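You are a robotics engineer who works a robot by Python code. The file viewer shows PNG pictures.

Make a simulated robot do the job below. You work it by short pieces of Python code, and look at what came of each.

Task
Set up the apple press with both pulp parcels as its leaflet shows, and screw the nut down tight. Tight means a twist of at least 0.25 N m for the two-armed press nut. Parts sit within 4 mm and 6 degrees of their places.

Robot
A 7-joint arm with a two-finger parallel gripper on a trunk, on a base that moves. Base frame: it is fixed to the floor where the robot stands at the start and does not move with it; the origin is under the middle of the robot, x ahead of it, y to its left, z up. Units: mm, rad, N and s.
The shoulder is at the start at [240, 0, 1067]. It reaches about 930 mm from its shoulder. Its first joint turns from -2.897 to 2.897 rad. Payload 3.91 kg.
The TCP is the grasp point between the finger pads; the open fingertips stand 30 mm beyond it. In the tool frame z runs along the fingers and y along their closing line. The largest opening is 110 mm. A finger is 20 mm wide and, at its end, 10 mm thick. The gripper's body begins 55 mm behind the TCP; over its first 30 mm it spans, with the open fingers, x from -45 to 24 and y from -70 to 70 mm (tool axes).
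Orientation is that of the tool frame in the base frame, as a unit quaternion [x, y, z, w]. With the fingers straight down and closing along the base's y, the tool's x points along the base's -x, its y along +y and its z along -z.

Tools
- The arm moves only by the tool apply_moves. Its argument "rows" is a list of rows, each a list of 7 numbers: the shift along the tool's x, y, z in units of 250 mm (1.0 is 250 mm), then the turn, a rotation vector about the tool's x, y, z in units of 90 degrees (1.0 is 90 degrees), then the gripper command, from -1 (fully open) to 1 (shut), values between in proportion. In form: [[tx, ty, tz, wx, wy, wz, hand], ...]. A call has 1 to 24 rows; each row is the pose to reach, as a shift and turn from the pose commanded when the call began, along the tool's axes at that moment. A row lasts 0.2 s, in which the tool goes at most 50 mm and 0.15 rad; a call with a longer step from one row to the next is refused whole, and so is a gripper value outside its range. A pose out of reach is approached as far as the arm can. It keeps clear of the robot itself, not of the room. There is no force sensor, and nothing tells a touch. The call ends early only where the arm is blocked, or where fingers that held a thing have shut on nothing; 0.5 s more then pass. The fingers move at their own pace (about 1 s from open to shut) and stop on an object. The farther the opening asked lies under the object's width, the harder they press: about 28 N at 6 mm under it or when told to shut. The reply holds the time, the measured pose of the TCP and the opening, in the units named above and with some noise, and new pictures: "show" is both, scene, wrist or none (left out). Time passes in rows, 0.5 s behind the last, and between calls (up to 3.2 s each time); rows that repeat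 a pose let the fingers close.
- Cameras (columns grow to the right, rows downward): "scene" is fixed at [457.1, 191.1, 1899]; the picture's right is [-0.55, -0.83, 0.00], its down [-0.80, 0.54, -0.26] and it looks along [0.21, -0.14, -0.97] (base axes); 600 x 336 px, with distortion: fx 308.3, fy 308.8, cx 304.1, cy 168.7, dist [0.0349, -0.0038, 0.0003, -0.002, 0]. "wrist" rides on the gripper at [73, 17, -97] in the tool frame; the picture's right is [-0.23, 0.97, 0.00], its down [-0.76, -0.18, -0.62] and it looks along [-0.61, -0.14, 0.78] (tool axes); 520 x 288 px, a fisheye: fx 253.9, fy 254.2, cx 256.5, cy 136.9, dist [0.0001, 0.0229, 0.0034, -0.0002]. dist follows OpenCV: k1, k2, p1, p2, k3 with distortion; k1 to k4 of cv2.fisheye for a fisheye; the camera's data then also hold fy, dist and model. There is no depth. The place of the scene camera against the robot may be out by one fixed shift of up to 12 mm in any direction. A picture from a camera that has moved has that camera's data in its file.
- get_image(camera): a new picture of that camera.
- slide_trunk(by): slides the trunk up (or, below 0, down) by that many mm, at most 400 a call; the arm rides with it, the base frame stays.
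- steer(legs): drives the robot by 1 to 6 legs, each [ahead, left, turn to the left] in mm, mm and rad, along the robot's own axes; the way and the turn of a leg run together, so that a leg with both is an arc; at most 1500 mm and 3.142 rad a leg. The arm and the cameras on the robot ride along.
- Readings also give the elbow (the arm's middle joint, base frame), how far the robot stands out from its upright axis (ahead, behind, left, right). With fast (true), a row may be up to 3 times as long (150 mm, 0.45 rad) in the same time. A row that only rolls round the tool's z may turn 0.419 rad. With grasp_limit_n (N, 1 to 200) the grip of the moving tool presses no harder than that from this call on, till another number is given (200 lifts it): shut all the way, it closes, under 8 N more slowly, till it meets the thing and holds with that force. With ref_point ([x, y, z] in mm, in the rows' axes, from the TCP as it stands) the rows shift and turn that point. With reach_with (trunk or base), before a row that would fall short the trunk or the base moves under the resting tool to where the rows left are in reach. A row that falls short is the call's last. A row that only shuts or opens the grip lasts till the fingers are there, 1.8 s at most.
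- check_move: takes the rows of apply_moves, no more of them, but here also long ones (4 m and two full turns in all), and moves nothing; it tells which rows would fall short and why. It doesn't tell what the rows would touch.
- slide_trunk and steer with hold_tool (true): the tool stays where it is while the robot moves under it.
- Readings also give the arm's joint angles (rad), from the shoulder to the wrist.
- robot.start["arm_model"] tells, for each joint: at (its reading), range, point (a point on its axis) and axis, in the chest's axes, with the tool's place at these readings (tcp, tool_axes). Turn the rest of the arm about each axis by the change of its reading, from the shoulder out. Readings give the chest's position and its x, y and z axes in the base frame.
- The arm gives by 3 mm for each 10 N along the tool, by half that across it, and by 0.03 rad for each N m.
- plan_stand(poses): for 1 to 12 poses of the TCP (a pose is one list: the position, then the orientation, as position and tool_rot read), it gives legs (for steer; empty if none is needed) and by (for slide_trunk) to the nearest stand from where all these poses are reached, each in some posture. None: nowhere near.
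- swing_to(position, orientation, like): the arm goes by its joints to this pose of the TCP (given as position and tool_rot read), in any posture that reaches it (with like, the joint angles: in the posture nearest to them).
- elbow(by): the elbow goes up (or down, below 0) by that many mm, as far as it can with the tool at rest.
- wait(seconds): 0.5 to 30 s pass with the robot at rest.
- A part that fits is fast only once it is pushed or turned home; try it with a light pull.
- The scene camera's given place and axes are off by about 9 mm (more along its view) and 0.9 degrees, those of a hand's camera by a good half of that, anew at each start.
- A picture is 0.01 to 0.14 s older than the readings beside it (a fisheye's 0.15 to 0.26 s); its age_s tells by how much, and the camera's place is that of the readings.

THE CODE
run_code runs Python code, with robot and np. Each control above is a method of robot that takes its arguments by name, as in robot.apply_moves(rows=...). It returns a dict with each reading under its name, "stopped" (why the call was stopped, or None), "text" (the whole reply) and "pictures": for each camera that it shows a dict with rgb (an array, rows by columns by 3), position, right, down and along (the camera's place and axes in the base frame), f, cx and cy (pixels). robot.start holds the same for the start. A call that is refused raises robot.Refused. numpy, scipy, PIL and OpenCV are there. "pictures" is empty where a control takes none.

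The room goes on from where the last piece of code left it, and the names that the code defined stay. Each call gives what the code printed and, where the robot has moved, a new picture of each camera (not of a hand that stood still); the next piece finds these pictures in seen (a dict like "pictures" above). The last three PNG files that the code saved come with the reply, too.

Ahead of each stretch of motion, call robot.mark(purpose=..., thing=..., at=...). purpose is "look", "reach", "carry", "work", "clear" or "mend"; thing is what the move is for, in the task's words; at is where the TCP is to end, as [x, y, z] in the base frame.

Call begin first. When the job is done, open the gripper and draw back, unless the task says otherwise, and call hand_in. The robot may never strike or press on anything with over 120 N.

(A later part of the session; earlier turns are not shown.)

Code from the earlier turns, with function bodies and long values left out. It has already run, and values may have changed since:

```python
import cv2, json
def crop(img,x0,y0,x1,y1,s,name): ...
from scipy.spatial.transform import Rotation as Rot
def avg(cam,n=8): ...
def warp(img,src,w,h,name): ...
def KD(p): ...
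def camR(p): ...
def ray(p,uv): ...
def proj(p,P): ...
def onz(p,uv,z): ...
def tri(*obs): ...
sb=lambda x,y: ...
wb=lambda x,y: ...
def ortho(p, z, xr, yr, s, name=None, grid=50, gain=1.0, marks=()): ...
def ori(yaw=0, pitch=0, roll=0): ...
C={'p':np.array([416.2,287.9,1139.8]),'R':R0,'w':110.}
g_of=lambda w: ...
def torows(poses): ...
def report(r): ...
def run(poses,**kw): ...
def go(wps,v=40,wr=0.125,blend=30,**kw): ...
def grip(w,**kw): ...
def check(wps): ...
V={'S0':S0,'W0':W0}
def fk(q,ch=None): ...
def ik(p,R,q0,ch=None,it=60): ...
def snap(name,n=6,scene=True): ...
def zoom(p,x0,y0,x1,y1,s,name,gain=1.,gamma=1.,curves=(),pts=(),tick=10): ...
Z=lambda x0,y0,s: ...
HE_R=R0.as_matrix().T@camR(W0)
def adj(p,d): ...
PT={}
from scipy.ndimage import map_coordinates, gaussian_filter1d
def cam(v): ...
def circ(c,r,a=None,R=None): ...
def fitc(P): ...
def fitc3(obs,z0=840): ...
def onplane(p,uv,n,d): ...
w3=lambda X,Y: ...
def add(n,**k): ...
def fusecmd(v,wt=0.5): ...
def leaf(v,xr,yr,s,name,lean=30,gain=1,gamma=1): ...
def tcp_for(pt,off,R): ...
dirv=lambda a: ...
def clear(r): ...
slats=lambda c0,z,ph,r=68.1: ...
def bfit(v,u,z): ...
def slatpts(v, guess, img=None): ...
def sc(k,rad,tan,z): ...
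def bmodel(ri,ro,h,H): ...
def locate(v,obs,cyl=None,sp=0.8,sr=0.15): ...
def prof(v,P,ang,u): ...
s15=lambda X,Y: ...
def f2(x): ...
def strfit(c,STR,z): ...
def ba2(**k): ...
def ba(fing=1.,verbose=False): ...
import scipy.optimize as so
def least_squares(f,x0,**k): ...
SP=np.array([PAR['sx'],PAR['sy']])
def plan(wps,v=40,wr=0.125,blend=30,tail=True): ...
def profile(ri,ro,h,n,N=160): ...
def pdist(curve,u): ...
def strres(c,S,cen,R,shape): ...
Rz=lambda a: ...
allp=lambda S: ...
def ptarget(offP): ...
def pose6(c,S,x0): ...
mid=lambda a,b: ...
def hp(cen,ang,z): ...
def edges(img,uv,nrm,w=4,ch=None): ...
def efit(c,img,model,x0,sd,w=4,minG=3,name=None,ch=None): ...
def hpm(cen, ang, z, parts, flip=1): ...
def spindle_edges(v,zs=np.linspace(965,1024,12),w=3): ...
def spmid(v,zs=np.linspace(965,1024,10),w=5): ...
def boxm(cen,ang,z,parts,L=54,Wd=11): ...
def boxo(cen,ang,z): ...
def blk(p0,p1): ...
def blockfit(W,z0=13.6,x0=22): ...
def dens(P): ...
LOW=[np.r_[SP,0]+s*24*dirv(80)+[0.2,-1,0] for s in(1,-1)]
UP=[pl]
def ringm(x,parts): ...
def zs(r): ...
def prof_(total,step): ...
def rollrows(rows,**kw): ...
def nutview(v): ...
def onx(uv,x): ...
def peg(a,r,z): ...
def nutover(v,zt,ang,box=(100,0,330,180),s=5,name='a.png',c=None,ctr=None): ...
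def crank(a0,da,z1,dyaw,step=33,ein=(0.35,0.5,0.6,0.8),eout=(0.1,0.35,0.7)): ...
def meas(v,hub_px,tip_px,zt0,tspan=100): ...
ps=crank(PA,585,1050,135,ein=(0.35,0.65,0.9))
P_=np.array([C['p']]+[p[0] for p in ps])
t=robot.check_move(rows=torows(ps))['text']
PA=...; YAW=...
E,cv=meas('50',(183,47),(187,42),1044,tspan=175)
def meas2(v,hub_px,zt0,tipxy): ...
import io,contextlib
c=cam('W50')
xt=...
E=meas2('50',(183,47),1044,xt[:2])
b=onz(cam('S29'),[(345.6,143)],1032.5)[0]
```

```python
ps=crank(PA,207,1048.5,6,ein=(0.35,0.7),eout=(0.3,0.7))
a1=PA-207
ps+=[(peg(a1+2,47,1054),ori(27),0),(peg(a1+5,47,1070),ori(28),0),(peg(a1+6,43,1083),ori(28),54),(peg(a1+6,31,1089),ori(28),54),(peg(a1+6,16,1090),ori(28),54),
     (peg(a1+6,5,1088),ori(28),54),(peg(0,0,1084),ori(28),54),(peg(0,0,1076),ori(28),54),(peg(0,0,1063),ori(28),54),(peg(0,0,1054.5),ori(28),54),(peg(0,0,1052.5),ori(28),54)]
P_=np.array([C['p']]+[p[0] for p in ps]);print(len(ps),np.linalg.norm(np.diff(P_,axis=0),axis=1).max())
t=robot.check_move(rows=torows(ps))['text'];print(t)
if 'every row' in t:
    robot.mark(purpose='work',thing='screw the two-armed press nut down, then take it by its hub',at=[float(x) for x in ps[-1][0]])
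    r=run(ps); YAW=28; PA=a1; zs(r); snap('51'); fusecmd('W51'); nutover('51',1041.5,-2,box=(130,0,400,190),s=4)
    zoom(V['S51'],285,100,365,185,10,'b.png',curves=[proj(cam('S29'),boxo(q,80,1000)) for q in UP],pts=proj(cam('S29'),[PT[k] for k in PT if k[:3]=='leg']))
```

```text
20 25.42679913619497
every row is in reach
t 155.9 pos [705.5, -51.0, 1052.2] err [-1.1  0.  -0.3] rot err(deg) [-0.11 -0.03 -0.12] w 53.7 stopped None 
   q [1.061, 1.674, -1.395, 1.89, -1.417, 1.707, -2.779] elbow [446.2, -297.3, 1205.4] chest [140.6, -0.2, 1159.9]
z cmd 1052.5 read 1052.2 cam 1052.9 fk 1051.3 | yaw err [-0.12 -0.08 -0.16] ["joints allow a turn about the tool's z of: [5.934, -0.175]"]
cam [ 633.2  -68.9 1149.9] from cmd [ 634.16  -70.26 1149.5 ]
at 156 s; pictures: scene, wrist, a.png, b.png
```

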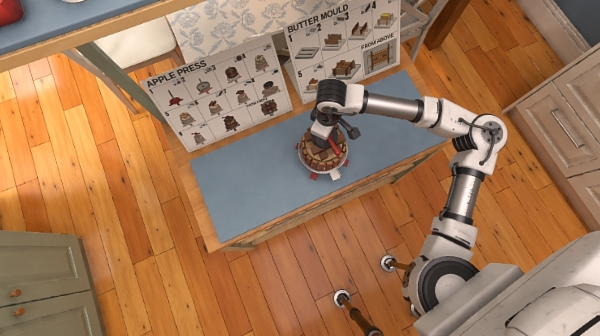

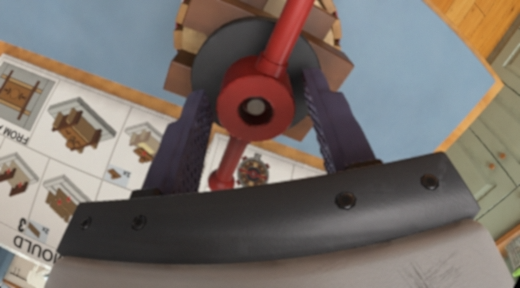

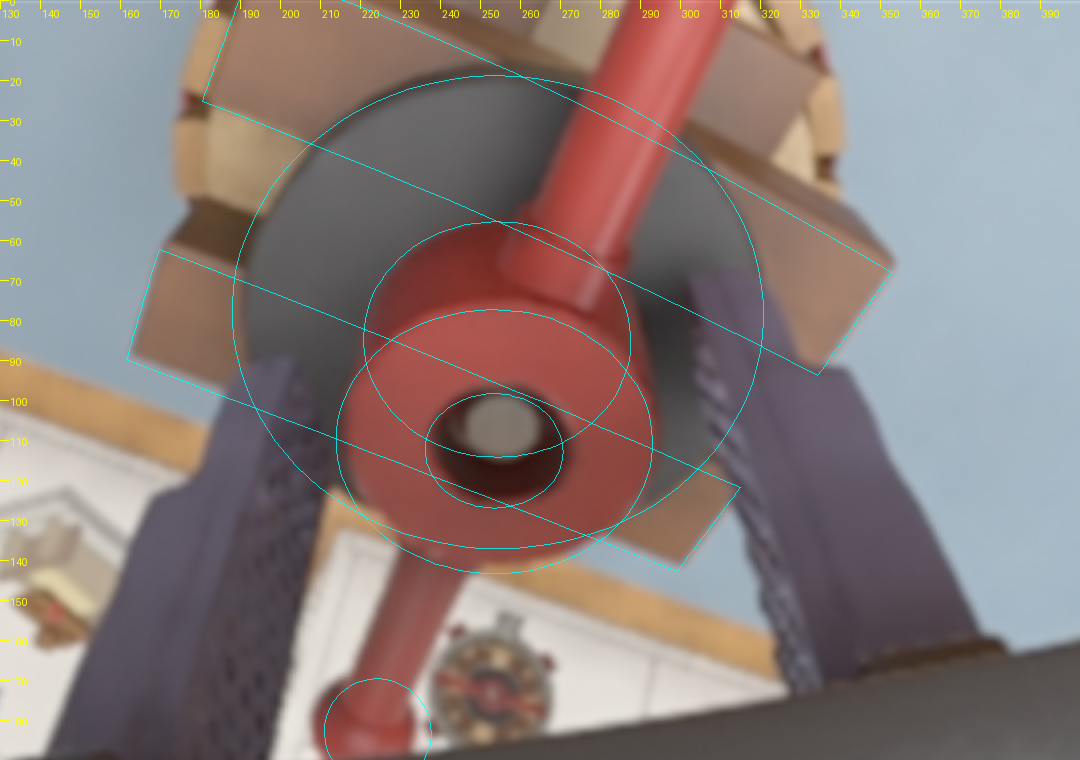

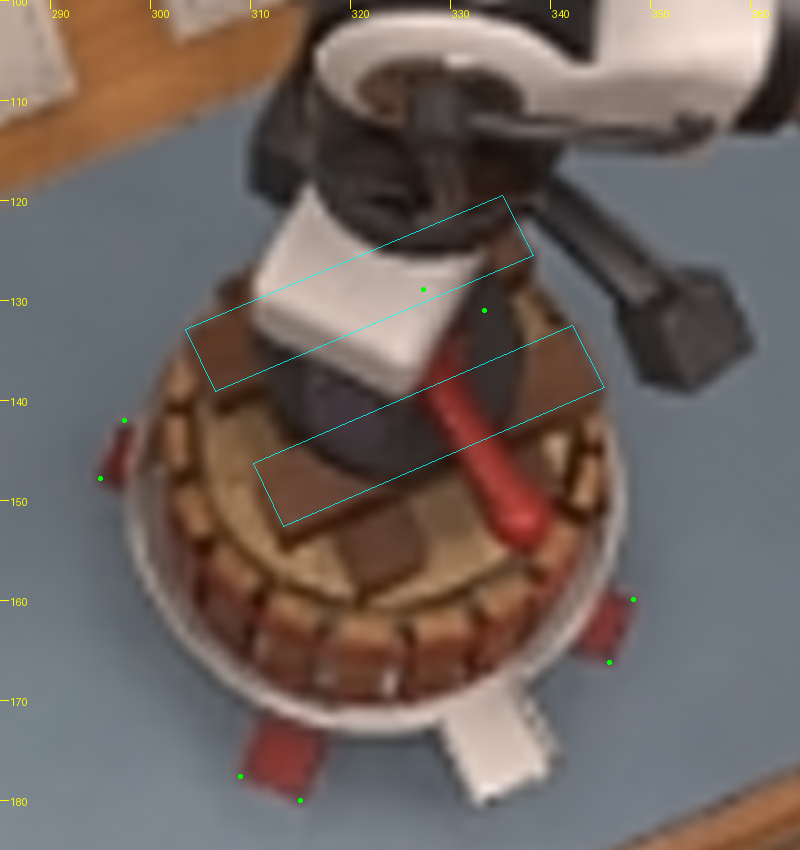

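```python
robot.mark(purpose='work',thing='screw the two-armed press nut down tight',at=[706.6,-51.0,1050.8])
grip(0,grasp_limit_n=14); snap('52',scene=False)
def turn(deg,step=0.26,dz=None,**kw):
    a=np.radians(deg);z0=C['p'][2];dz=deg/90 if dz is None else dz
    return rollrows([(z0-dz*f,a*f,0) for f in prof_(a,step)],**kw)
def tview(v):
    snap(v);fusecmd('W'+v);c=cam('W'+v)
    zoom(V['W'+v],130,0,400,190,4,'a.png',gamma=0.7,curves=[proj(c,circ([*SP,1011.5],40))]+[proj(c,dens(boxo(k,80,1000))) for k in UP],pts=[(272,60),(297,5),(221,182)])
    zoom(V['S'+v],285,100,365,185,10,'b.png',curves=[proj(cam('S29'),boxo(q,80,1000)) for q in UP],pts=proj(cam('S29'),[PT[k] for k in PT if k[:3]=='leg']))
r=turn(150); YAW-=150; tview('53')
```

```text
t 157.1 pos [705.3, -50.8, 1052.2] err [-1.3  0.2 -0.3] rot err(deg) [-0.11 -0.03 -0.12] w 39.1 stopped None 
   q [1.061, 1.674, -1.395, 1.892, -1.417, 1.707, -2.779] elbow [446.2, -297.3, 1205.4] chest [140.6, -0.1, 1159.9]
cam [ 633.   -68.7 1149.8] from cmd [ 634.16  -70.26 1149.5 ]
t 159.9 pos [704.8, -52.3, 1050.0] err [-1.8  -1.3  -0.83] rot err(deg) [ 0.06 -0.1  -0.36] w 36.9 stopped None 
   q [1.087, 1.841, -1.517, 1.897, -1.297, 1.531, -0.194] elbow [431.5, -287.1, 1256.5] chest [139.6, 0.3, 1161.2]
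z cmd 1050.8333333333333 read 1050.0 cam 1050.3 fk 1050.5 | yaw err [-0.36 -0.23 -0.34] ["joints allow a turn about the tool's z of: [3.316, -2.793]"]
cam [ 757.4    0.8 1147.3] from cmd [ 759.7     1.9  1147.83]
at 160 s; pictures: scene, wrist, a.png, b.png
```

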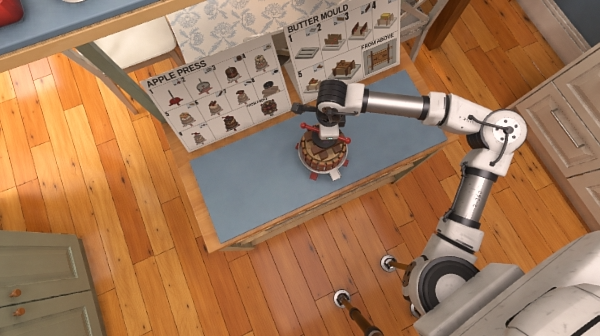

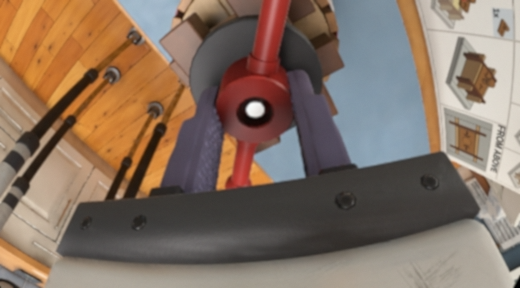

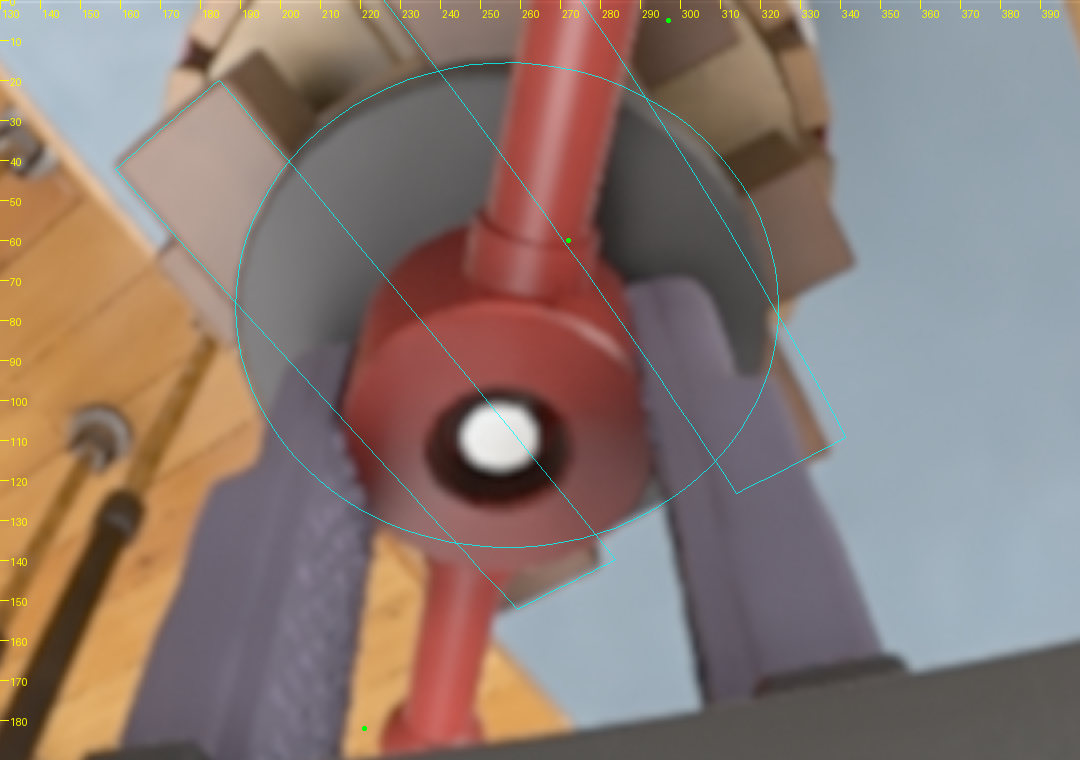

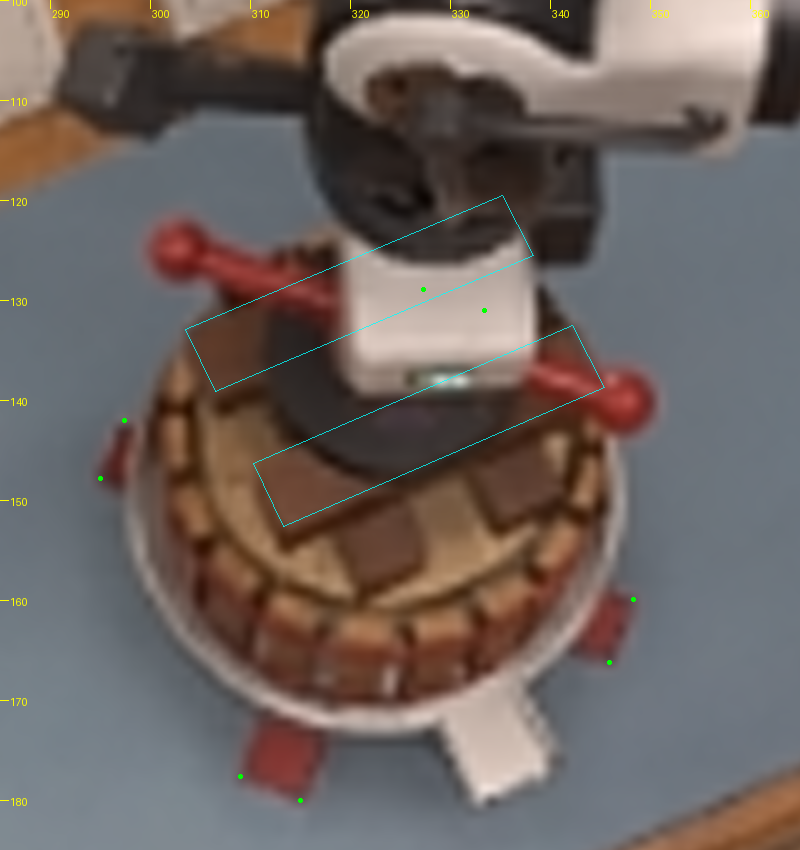

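```python
robot.mark(purpose='work',thing='screw the two-armed press nut down tight',at=[706.6,-51.0,1050.1])
r=turn(65,step=0.2); YAW-=65; tview('54')
```

```text
t 161.7 pos [704.9, -51.7, 1051.2] err [-1.7  -0.7   1.09] rot err(deg) [-0.01 -0.11  0.  ] w 39.0 stopped None 
   q [1.086, 1.901, -1.56, 1.895, -1.255, 1.477, 0.918] elbow [430.9, -286.6, 1277.4] chest [139.6, 0.5, 1160.8]
z cmd 1050.111111111111 read 1051.2 cam 1050.0 fk 1050.1 | yaw err [0.   0.06 0.01] ["joints allow a turn about the tool's z of: [2.094, -3.84]"]
cam [ 775.6  -77.2 1147. ] from cmd [ 776.98  -76.77 1147.11]
at 162 s; pictures: scene, wrist, a.png, b.png
```

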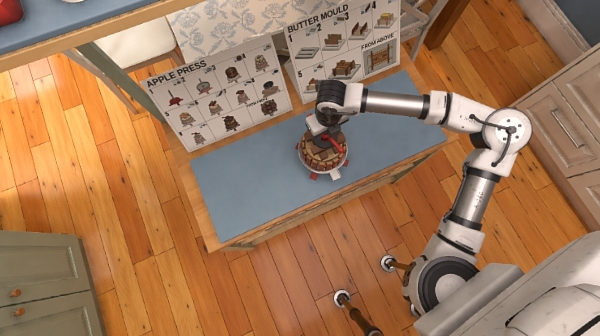

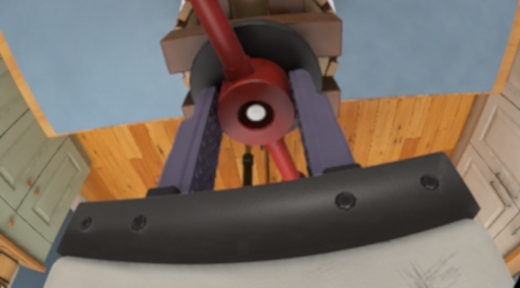

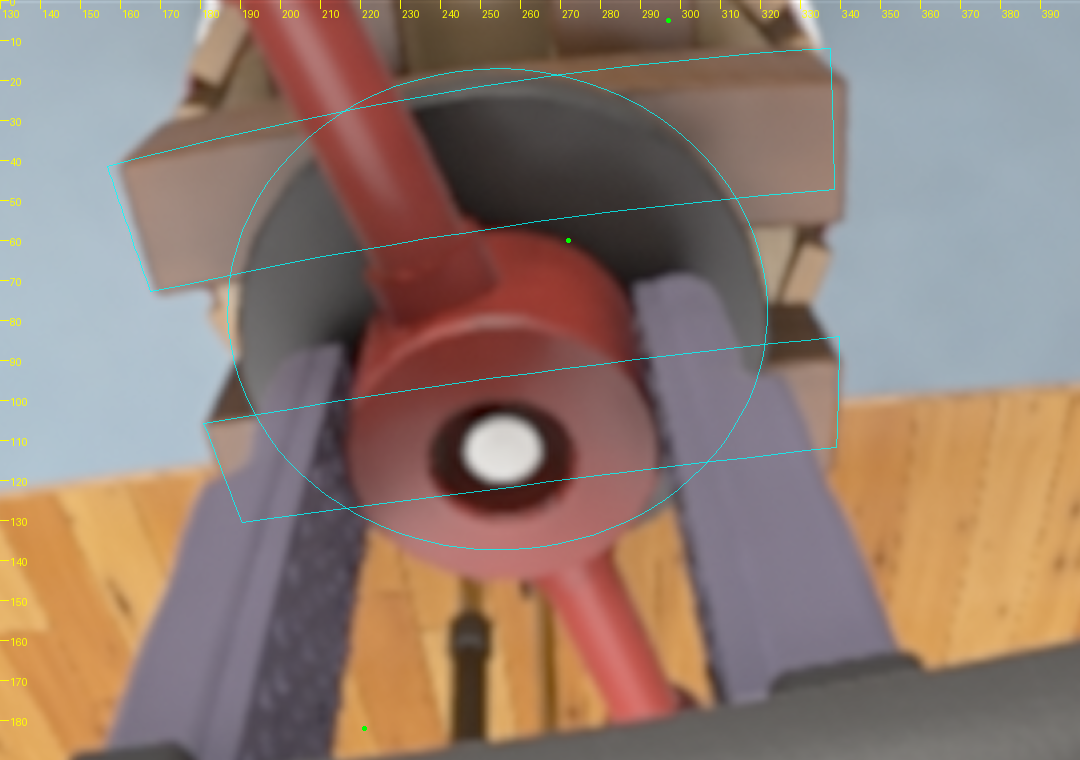

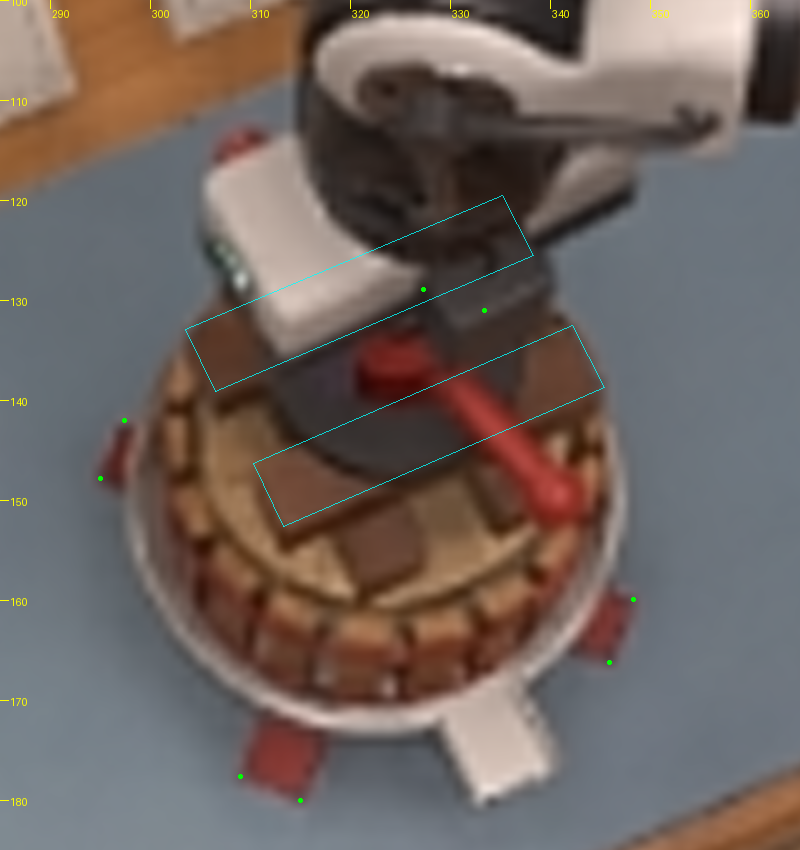

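```python
from PIL import Image
def crop(v,b=(290,110,355,185),s=9,g=0.7):
    a=V[v]['rgb'].astype(float)[b[1]:b[3],b[0]:b[2]];return cv2.resize(255*(a/255)**g,None,fx=s,fy=s,interpolation=cv2.INTER_LANCZOS4)
A=[crop(v) for v in('S49','S53','S54')]
Image.fromarray(np.clip(np.hstack(A),0,255).astype(np.uint8)).save('a.png')
Image.fromarray(np.clip(np.hstack([128+3*(A[1]-A[0]),128+3*(A[2]-A[1])]),0,255).astype(np.uint8)).save('b.png')
c=cam('W54')
zoom(V['W54'],140,0,370,150,5,'c.png',gamma=0.7,curves=[proj(c,dens(boxo(k,-10,976))) for k in LOW])
P=onz(c,[(160,40.5),(341.5,19.5),(341,54.5),(168,73),(181,106),(340,89.5)],1000.3);print(P)
ang=lambda a,b:np.degrees(np.arctan2(b[1]-a[1],b[0]-a[0]))
print(ang(P[0],P[1]),ang(P[3],P[2]),ang(P[4],P[5]),'centre near',P[:4].mean(0),UP,LOW)
for v,px in(('S53',(347.2,140)),('S54',(340.2,149.3))):
    b=onz(cam('S29'),[px],1028)[0];print(v,'ball',np.linalg.norm(b[:2]-SP),np.degrees(np.arctan2(*(b[:2]-SP)[::-1])))
```

```text
[[ 749.79   -6.04 1000.3 ]
 [ 726.33 -111.32 1000.3 ]
 [ 704.55 -106.73 1000.3 ]
 [ 728.27   -0.2  1000.3 ]
 [ 702.76    3.67 1000.3 ]
 [ 680.12 -101.91 1000.3 ]]
-102.56059818316986 -102.54941846065464 -102.09955173973745 centre near [ 727.24  -56.07 1000.3 ] [array([682.48, -47.47, 977.1 ]), array([729.73, -54.93, 977.15])] [array([710.64, -28.56,   0.  ]), array([702.3 , -75.84,   0.  ])]
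S53 ball 69.45153123250999 -144.28661567319054
S54 ball 68.3926743123536 -174.50949556709273
at 162 s; pictures: a.png, b.png, c.png
```

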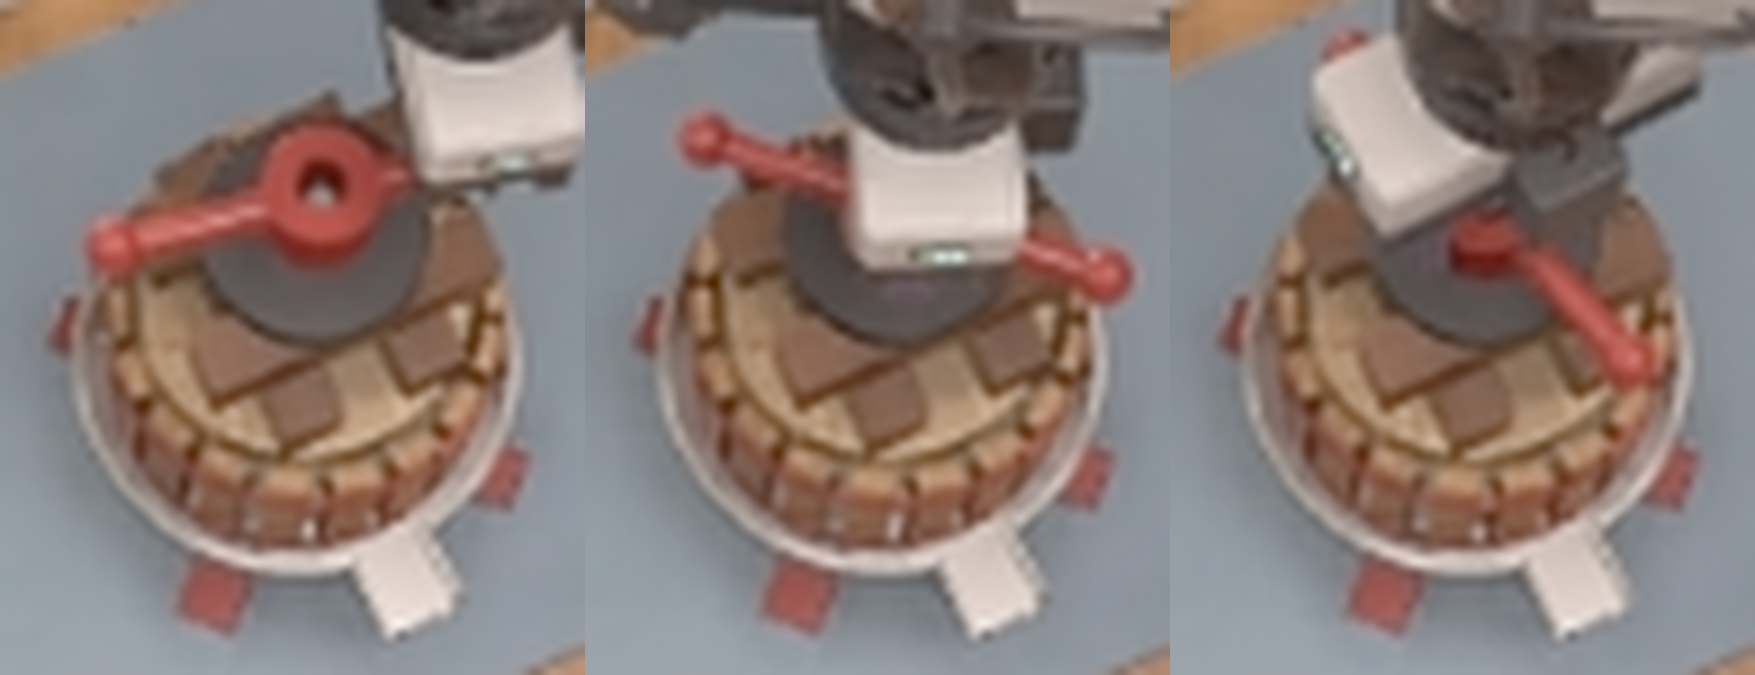

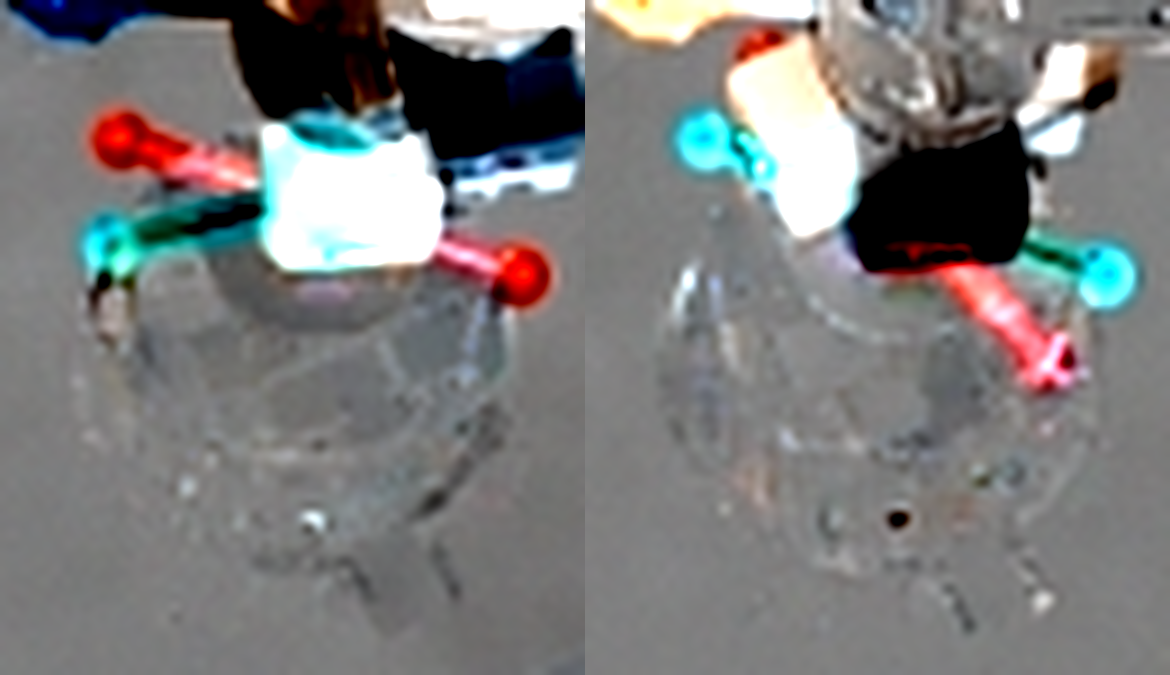

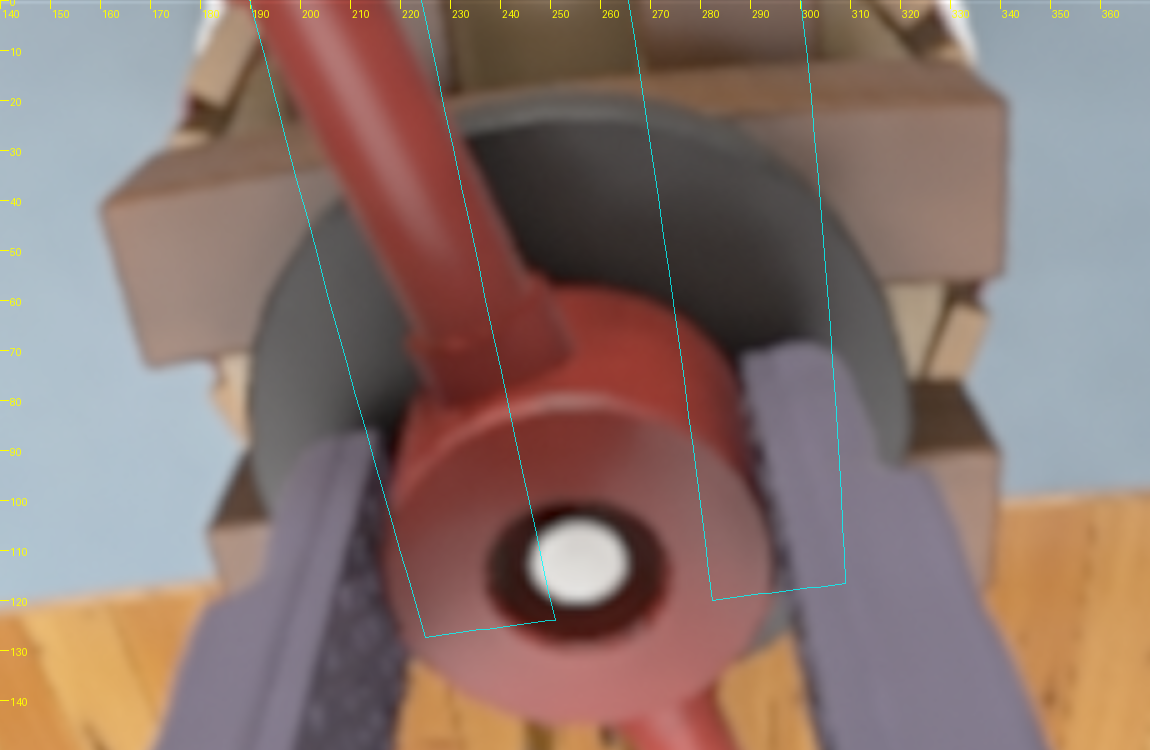

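```python
print(PT.keys()); print({k:PT[k] for k in PT if k[:3]=='leg'})
zmat=[g for g in globals() if g.lower() in('zt','ztab','zm','zmat','z0','tz')];print({k:globals()[k] for k in zmat})
def ortho(c,z,x0=480,x1=980,y0=-400,y1=300,s=1.0):
    X,Y=np.meshgrid(np.arange(x1,x0,-1/s),np.arange(y1,y0,-1/s),indexing='ij');uv=proj(c,np.c_[X.ravel(),Y.ravel(),np.full(X.size,z)]).reshape(*X.shape,2).astype(np.float32)
    return cv2.remap(c['rgb'].astype(np.float32),uv[...,0],uv[...,1],cv2.INTER_CUBIC)
Image.fromarray(np.clip(np.vstack([np.hstack([cv2.resize(V['W'+v]['rgb'].astype(np.float32),None,fx=1.7,fy=1.7,interpolation=cv2.INTER_CUBIC) for v in row]) for row in(('47','48'),('49','53'),('54','52'))]),0,255).astype(np.uint8)).save('a.png')
```

```text
dict_keys(['matNR', 'matNL', 'matFL', 'washer', 'collar', 'nut', 'ballL', 'blkCb', 'blkDb', 'spoutN', 'spoutF', 'sptop', 'butBL', 'leafBR', 'leafBL', 'h2L', 'h2R', 'h1R', 'h1L', 'legFL1', 'legFL2', 'legNL1', 'legNR1', 'above', 'bAfr', 'bAfl', 'bAnl', 'h2Rb', 'h2nL', 'h2nLb', 'legFR1', 'legFR2', 'legNR2', 'legNL2', 'bCnl', 'bDnl', 'ballR', 'slat8', 'slat10', 'slat12', 'slat14', 'slat16', 'slat6', 'slat4', 'slat0', 'slat2', 'bBnlb', 'bBnrb', 'bBnr', 'bBfr', 'tip', 'seamR', 'seamL'])
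{'legFL1': array([779.26,  15.31, 816.78]), 'legFL2': array([792.96,  -4.49, 816.74]), 'legNL1': array([658.42,  36.18, 816.57]), 'legNR1': array([ 632.09, -118.28,  816.72]), 'legFR1': array([ 773.01, -124.79,  816.75]), 'legFR2': array([ 753.33, -138.51,  816.79]), 'legNR2': array([618.08, -97.07, 816.72]), 'legNL2': array([639.21,  23.75, 816.72])}
{}
at 162 s; pictures: a.png
```

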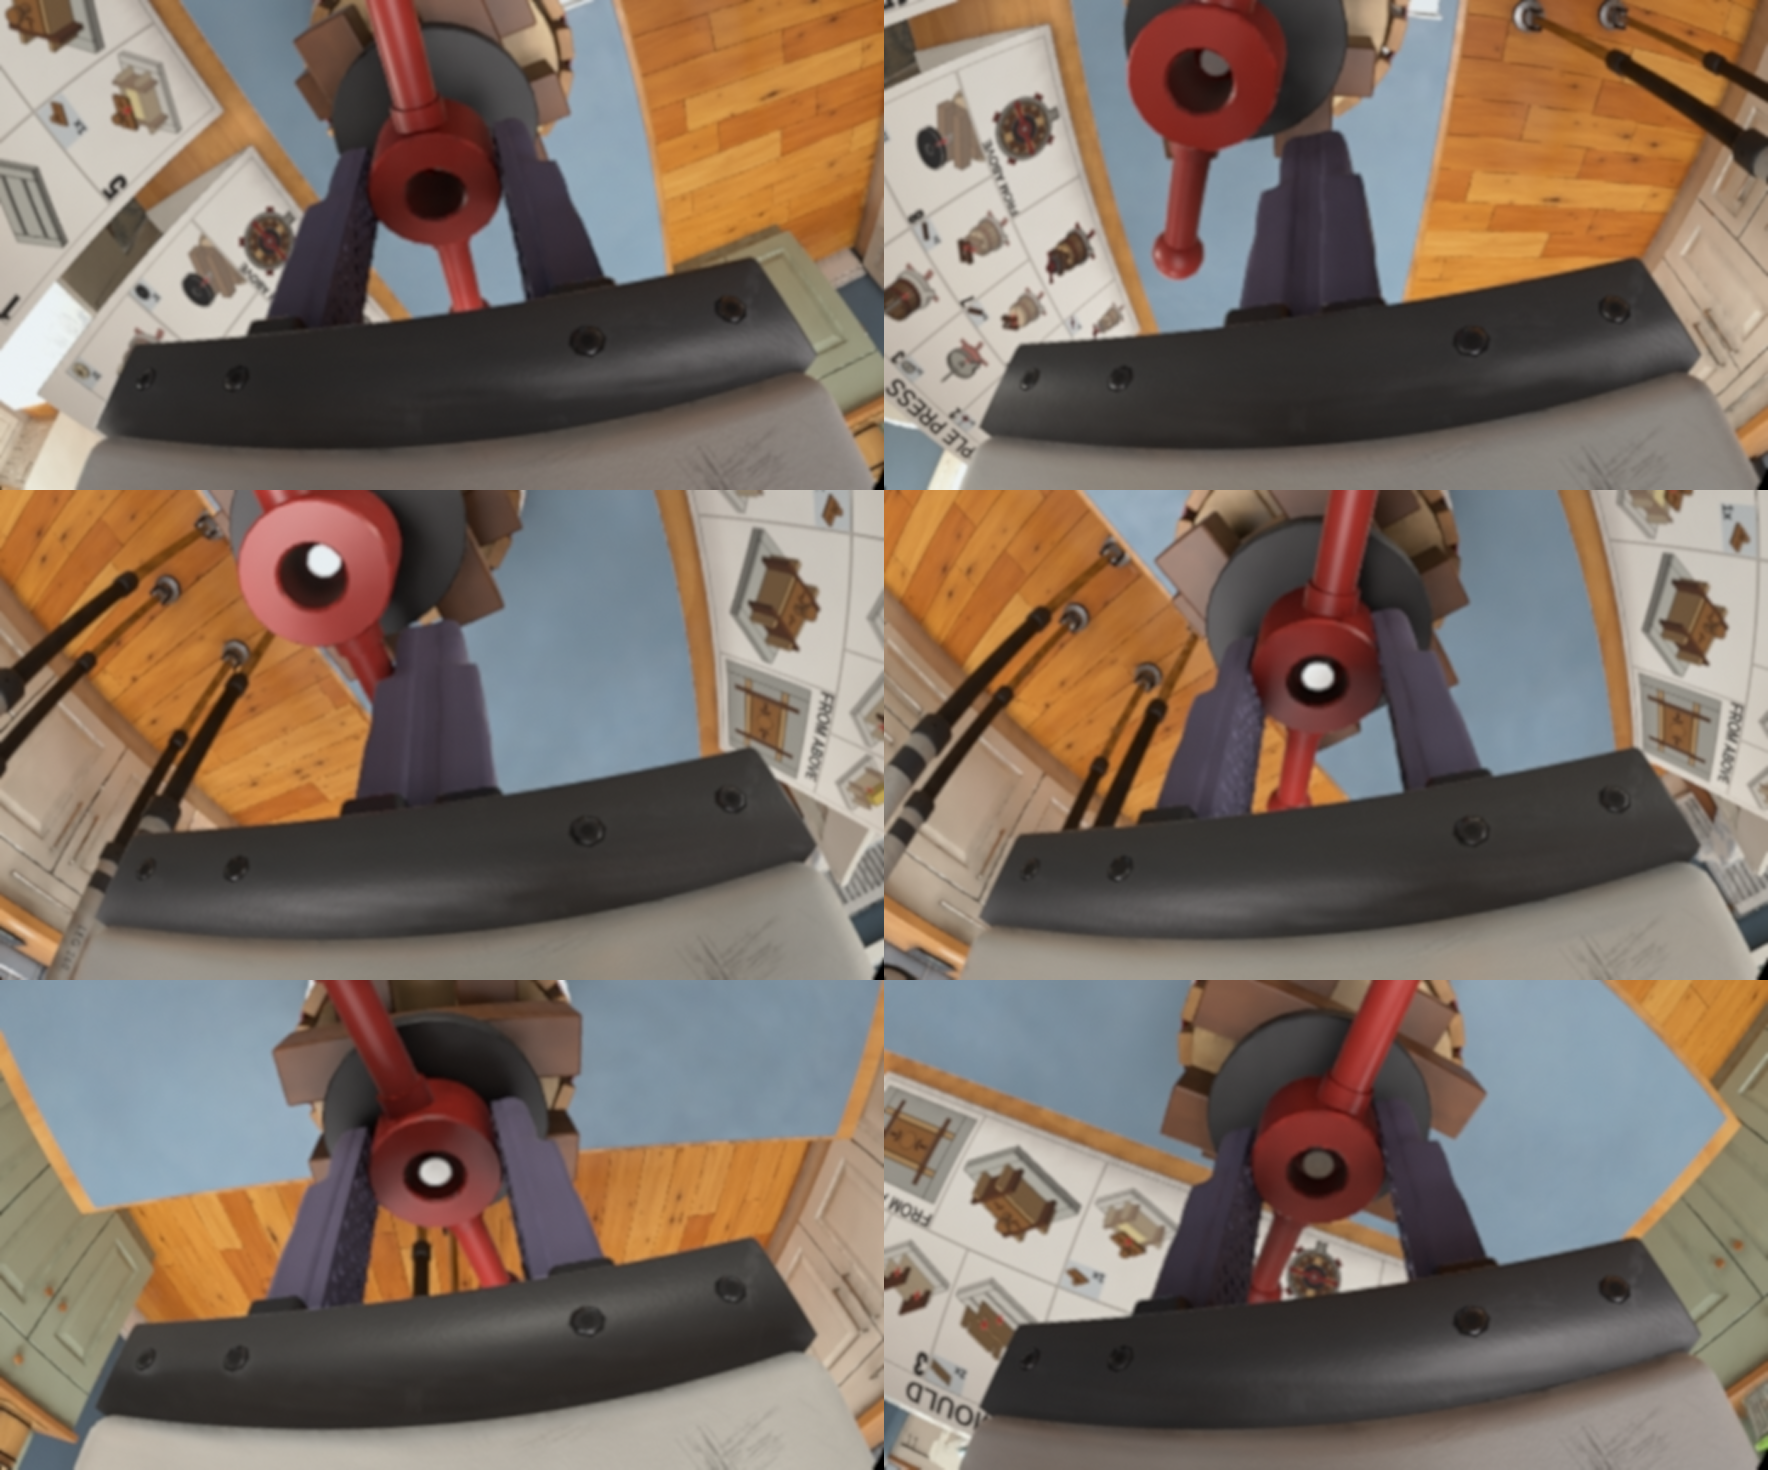

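```python
NR,NL,FL=PT['matNR'],PT['matNL'],PT['matFL'];FR=NR+FL-NL;print(NR,NL,FL)
def matpts():
    P=[];T=[]
    for a,b in((NR,NL),(NL,FL),(FL,FR),(FR,NR)):
        n=int(np.linalg.norm(b-a)/6)
        for t in np.linspace(0.02,0.98,n): P.append(a+(b-a)*t);T.append((b-a)/np.linalg.norm(b-a))
    return np.array(P),np.array(T)
MP,MT=matpts();MC=(NR+FL)/2
def trueyaw(v,show=None,c=None):
    c=c or cam('W'+v);img=c['rgb'].astype(float);o=c['position']
    def mod(x): R=Rot.from_rotvec(np.radians(x[:3])).inv();return o+R.apply(MP-o-x[3:]),R.apply(MT)
    x=np.zeros(6);bl=np.array([-1,0,1.])
    for w in (10,4,2.5):
        P,T=mod(x);uv=proj(c,P);d=proj(c,P+0.1*T)-uv;d/=np.linalg.norm(d,axis=1)[:,None];n=np.c_[-d[:,1],d[:,0]]
        inn=proj(c,P+0.01*(MC-MP))-uv;n*=np.sign((n*inn).sum(1))[:,None]
        E,G=edges(img,uv,n,w,bl);g=lambda Q:np.stack([map_coordinates(img[...,k],[Q[:,1],Q[:,0]],order=1,mode='nearest') for k in range(3)],-1)
        a,b=g(E+3*n),g(E-2.5*n);m=(a@bl>25)&(b@bl<-30)&(a[:,1]>100)&(b[:,1]>85)&(uv[:,0]>4)&(uv[:,0]<515)&(uv[:,1]>3)&(uv[:,1]<200)
        s=so.least_squares(lambda y:np.r_[((proj(c,mod(y)[0])-E)*n).sum(1)[m]/0.5,y/np.array([.15,.15,5,.6,.6,.6])],x,loss='soft_l1');x=s.x
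    Rm=Rot.from_rotvec(np.radians(x[:3])).as_matrix()@camR(V['W'+v])@HE_R.T
    print(v,'corr',np.round(x,2),'n',m.sum(),'res',round(np.median(np.abs(s.fun[:m.sum()]))*.5,2),'true-cmd yaw',round(np.degrees((Rot.from_matrix(Rm)*V['W'+v]['cmd']['R'].inv()).as_rotvec()[2]),2))
    if show: zoom(V['W'+v],0,0,520,200,3,show,pts=E[m],curves=[proj(c,MP)])
    return x
for v in('47','48','49','50','51','52','53'): trueyaw(v)
trueyaw('54','a.png')
```

```text
[ 493.12 -467.34  810.98] [640.23 412.21 811.03] [957.83 357.59 811.07]
47 corr [-0.05 -0.31  2.79  0.19 -0.03  0.85] n 115 res 0.02 true-cmd yaw 2.97
48 corr [-0.02  0.13 -0.63 -0.41  0.06  3.62] n 130 res 0.01 true-cmd yaw -0.49
49 corr [-0.12 -0.43 -0.37  0.52 -0.07  1.1 ] n 58 res 0.01 true-cmd yaw -0.14
50 corr [ 0.12  0.1  -0.13 -1.03 -0.78  1.54] n 180 res 0.01 true-cmd yaw -0.07
51 corr [-0.06 -0.02  0.05 -0.34 -0.52  1.69] n 154 res 0.01 true-cmd yaw -0.05
52 corr [-0.03 -0.06  0.01 -0.26 -0.69  0.63] n 147 res 0.01 true-cmd yaw -0.06
53 corr [ 0.1   0.09  2.7  -0.16  0.03  1.33] n 86 res 0.02 true-cmd yaw 2.4
54 corr [ 0.16 -0.24  2.48  0.38  0.04 -0.51] n 165 res 0.03 true-cmd yaw 2.51
at 162 s; pictures: a.png
```

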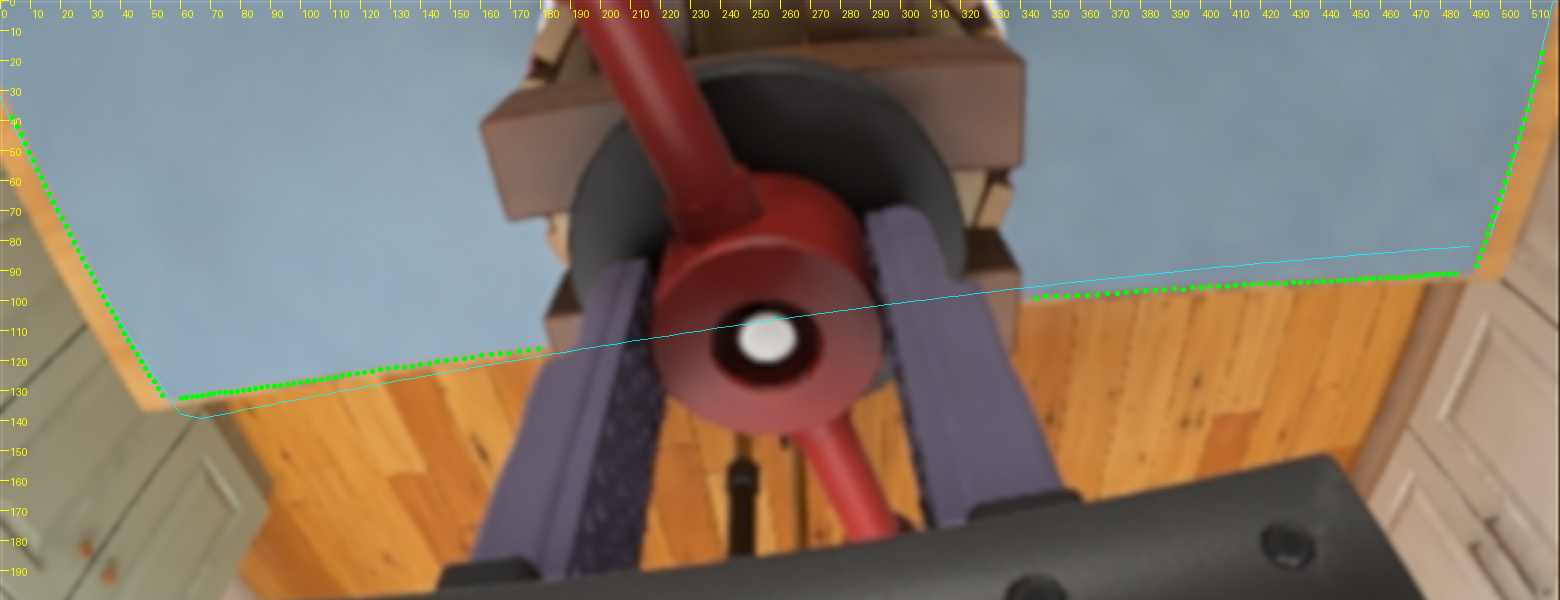

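```python
from scipy.ndimage import gaussian_filter
def shift(a,b,box):
    x0,y0,x1,y1=box;A=gaussian_filter(V[a]['rgb'].astype(float),(0.5,0.5,0));B=gaussian_filter(V[b]['rgb'].astype(float),(0.5,0.5,0));Y,X=np.mgrid[y0:y1,x0:x1]
    sub=B[y0-6:y1+6,x0-6:x1+6]
    f=lambda p:np.concatenate([(p[2]*map_coordinates(sub[...,k],[Y-y0+6+p[1],X-x0+6+p[0]],order=3)+p[3]-A[y0:y1,x0:x1,k]).ravel() for k in range(3)])
    return so.least_squares(f,[0,0,1,0],diff_step=None,loss='soft_l1').x[:2]
BX={'footNL':(307,173,319,182),'footNR':(345,158,351,168),'footFL':(292,143,297,151),'spout':(328,171,343,183),'basket':(308,161,334,170),'upblk':(309,143,316,156),'lowblk':(318,154,329,160),'leaflet':(230,60,290,110),'matcorner':(205,235,230,255)}
def shifts(a,bs):
    for b in bs: print(a,b,{k:np.round(shift(a,b,x),2).tolist() for k,x in BX.items()})
shifts('S49',['S47','S50','S51','S53','S54'])
```

```text
S49 S47 {'footNL': [0.01, 0.01], 'footNR': [-0.01, -0.01], 'footFL': [-0.0, 0.03], 'spout': [0.05, -0.01], 'basket': [-0.0, 0.0], 'upblk': [0.02, -0.02], 'lowblk': [0.06, -0.06], 'leaflet': [-0.0, 0.0], 'matcorner': [-0.0, 0.0]}
S49 S50 {'footNL': [0.0, -0.01], 'footNR': [-0.02, 0.02], 'footFL': [-0.0, 0.01], 'spout': [0.05, 0.02], 'basket': [0.01, 0.0], 'upblk': [0.01, 0.01], 'lowblk': [0.01, -0.04], 'leaflet': [-0.0, -0.0], 'matcorner': [-0.0, -0.0]}
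S49 S51 {'footNL': [0.02, -0.01], 'footNR': [0.01, -0.02], 'footFL': [0.01, 0.03], 'spout': [-0.0, 0.04], 'basket': [-0.0, -0.01], 'upblk': [0.04, -0.05], 'lowblk': [0.2, -0.08], 'leaflet': [-0.0, 0.0], 'matcorner': [-0.0, 0.0]}
S49 S53 {'footNL': [-0.0, 0.01], 'footNR': [-0.0, -0.01], 'footFL': [0.0, 0.03], 'spout': [0.03, 0.0], 'basket': [-0.03, -0.01], 'upblk': [0.06, -0.04], 'lowblk': [0.1, -0.05], 'leaflet': [-0.0, 0.0], 'matcorner': [-0.0, 0.0]}
S49 S54 {'footNL': [-0.02, 0.01], 'footNR': [0.0, 0.01], 'footFL': [0.0, 0.01], 'spout': [0.17, -0.04], 'basket': [-0.01, -0.0], 'upblk': [0.01, -0.0], 'lowblk': [0.24, 0.02], 'leaflet': [-0.0, 0.0], 'matcorner': [-0.0, 0.0]}
at 162 s; pictures: none, as the robot has not moved
```

```python
robot.mark(purpose='work',thing='screw the two-armed press nut down tight',at=[706.6,-51.0,1050.0])
z0=C['p'][2]
r=rollrows([(z0-0.1*a/24,np.radians(a),0) for a in (1.5,4.5,8,11.5,15,18,20.5,22.5,23.6,24)],grasp_limit_n=200); YAW-=24
tview('55'); trueyaw('55'); shifts('S49',['S55'])
```

```text
t 163.9 pos [704.8, -52.0, 1051.2] err [-1.8  -1.    1.19] rot err(deg) [-0.06 -0.22  1.2 ] w 39.0 stopped None 
   q [1.084, 1.871, -1.539, 1.895, -1.279, 1.504, 1.326] elbow [433.7, -287.9, 1268.5] chest [139.6, 0.5, 1161.2]
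z cmd 1050.0111111111112 read 1051.2 cam 1049.7 fk 1050.4 | yaw err [1.2  1.28 1.23] ["joints allow a turn about the tool's z of: [1.745, -4.363]"]
cam [ 759.8 -100.7 1146.7] from cmd [ 760.42 -103.17 1147.01]
55 corr [ 0.02 -0.04  0.78  1.23 -4.63  1.38] n 165 res 0.02 true-cmd yaw 2.02
S49 S55 {'footNL': [-0.04, 0.02], 'footNR': [-0.01, 0.02], 'footFL': [0.0, 0.0], 'spout': [0.1, -0.0], 'basket': [-0.02, -0.0], 'upblk': [-0.04, 0.01], 'lowblk': [0.26, 0.03], 'leaflet': [-0.0, 0.0], 'matcorner': [-0.0, 0.0]}
at 164 s; pictures: scene, wrist, a.png, b.png
```

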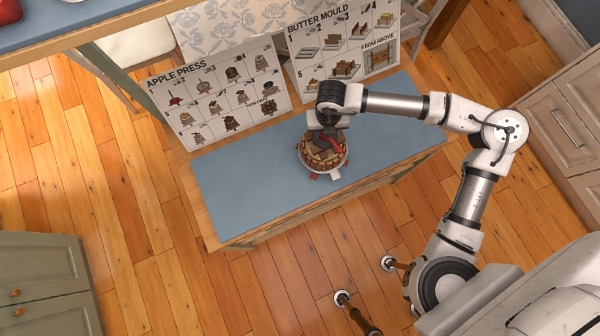

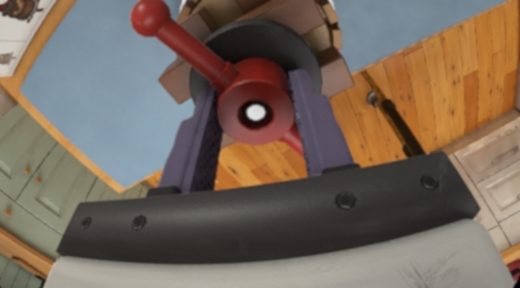

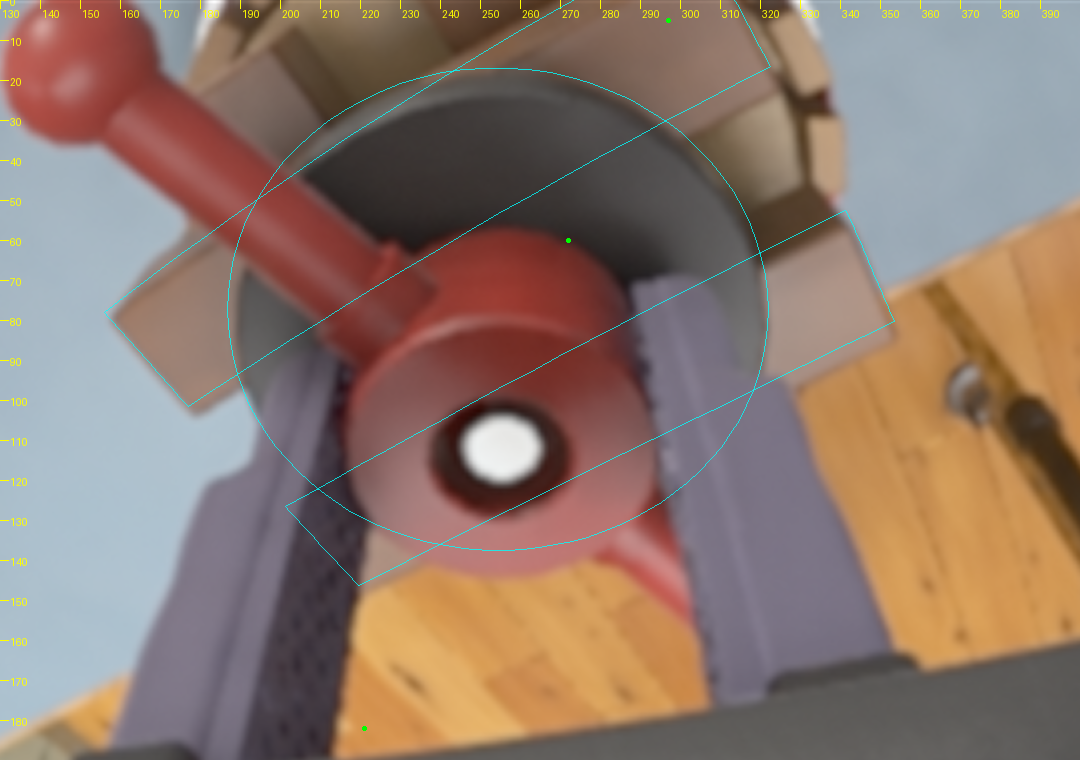

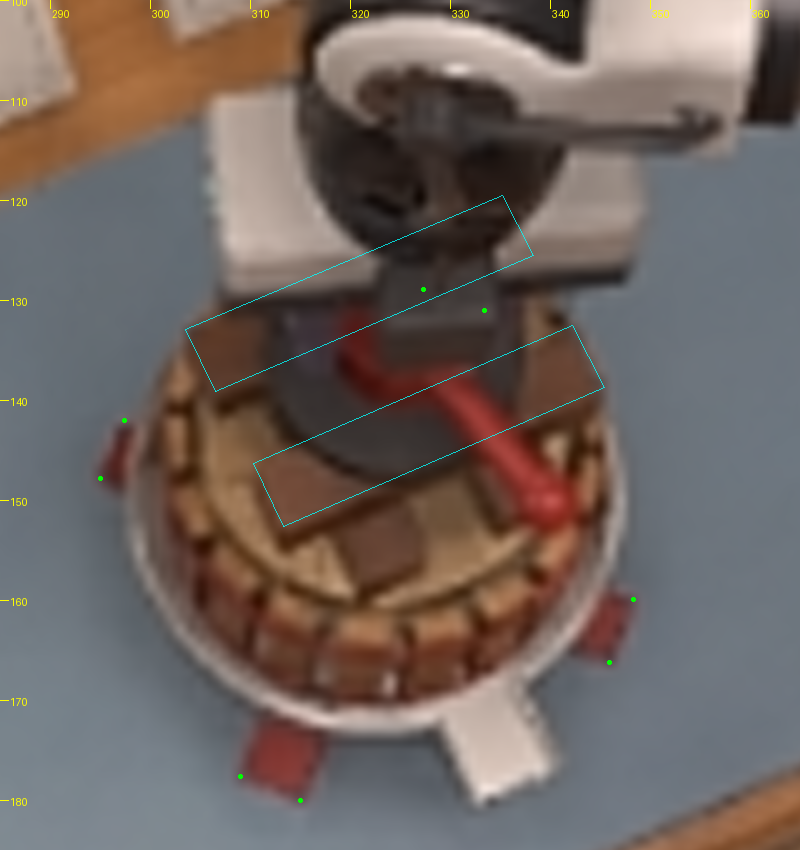

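```python
ab=PT['above'];best=[]
for k in V:
    if k[0]=='W':
        c=cam(k);d=ab-c['position']
        if d@c['along']>0:
            u_=proj(c,[ab])[0]
            if 30<u_[0]<490 and 20<u_[1]<165: best.append((round(np.linalg.norm(d)),k,u_.round().tolist()))
print(sorted(best))
zoom(V['W48'],0,0,170,230,5,'a.png',gamma=0.9)
Image.open('a.png').rotate(-105,expand=True,resample=Image.BICUBIC).save('a.png')
zoom(V['S55'],135,35,300,160,8,'b.png')
```

```text
[(197, 'W12', [409.0, 160.0]), (223, 'W13', [389.0, 127.0]), (244, 'W8', [397.0, 157.0]), (310, 'W10', [371.0, 135.0]), (310, 'W11', [371.0, 135.0]), (379, 'W4', [488.0, 31.0]), (414, 'W50', [257.0, 159.0]), (429, 'W48', [80.0, 72.0]), (446, 'W47', [164.0, 144.0]), (521, 'W1', [330.0, 159.0])]
at 164 s; pictures: a.png, b.png
```

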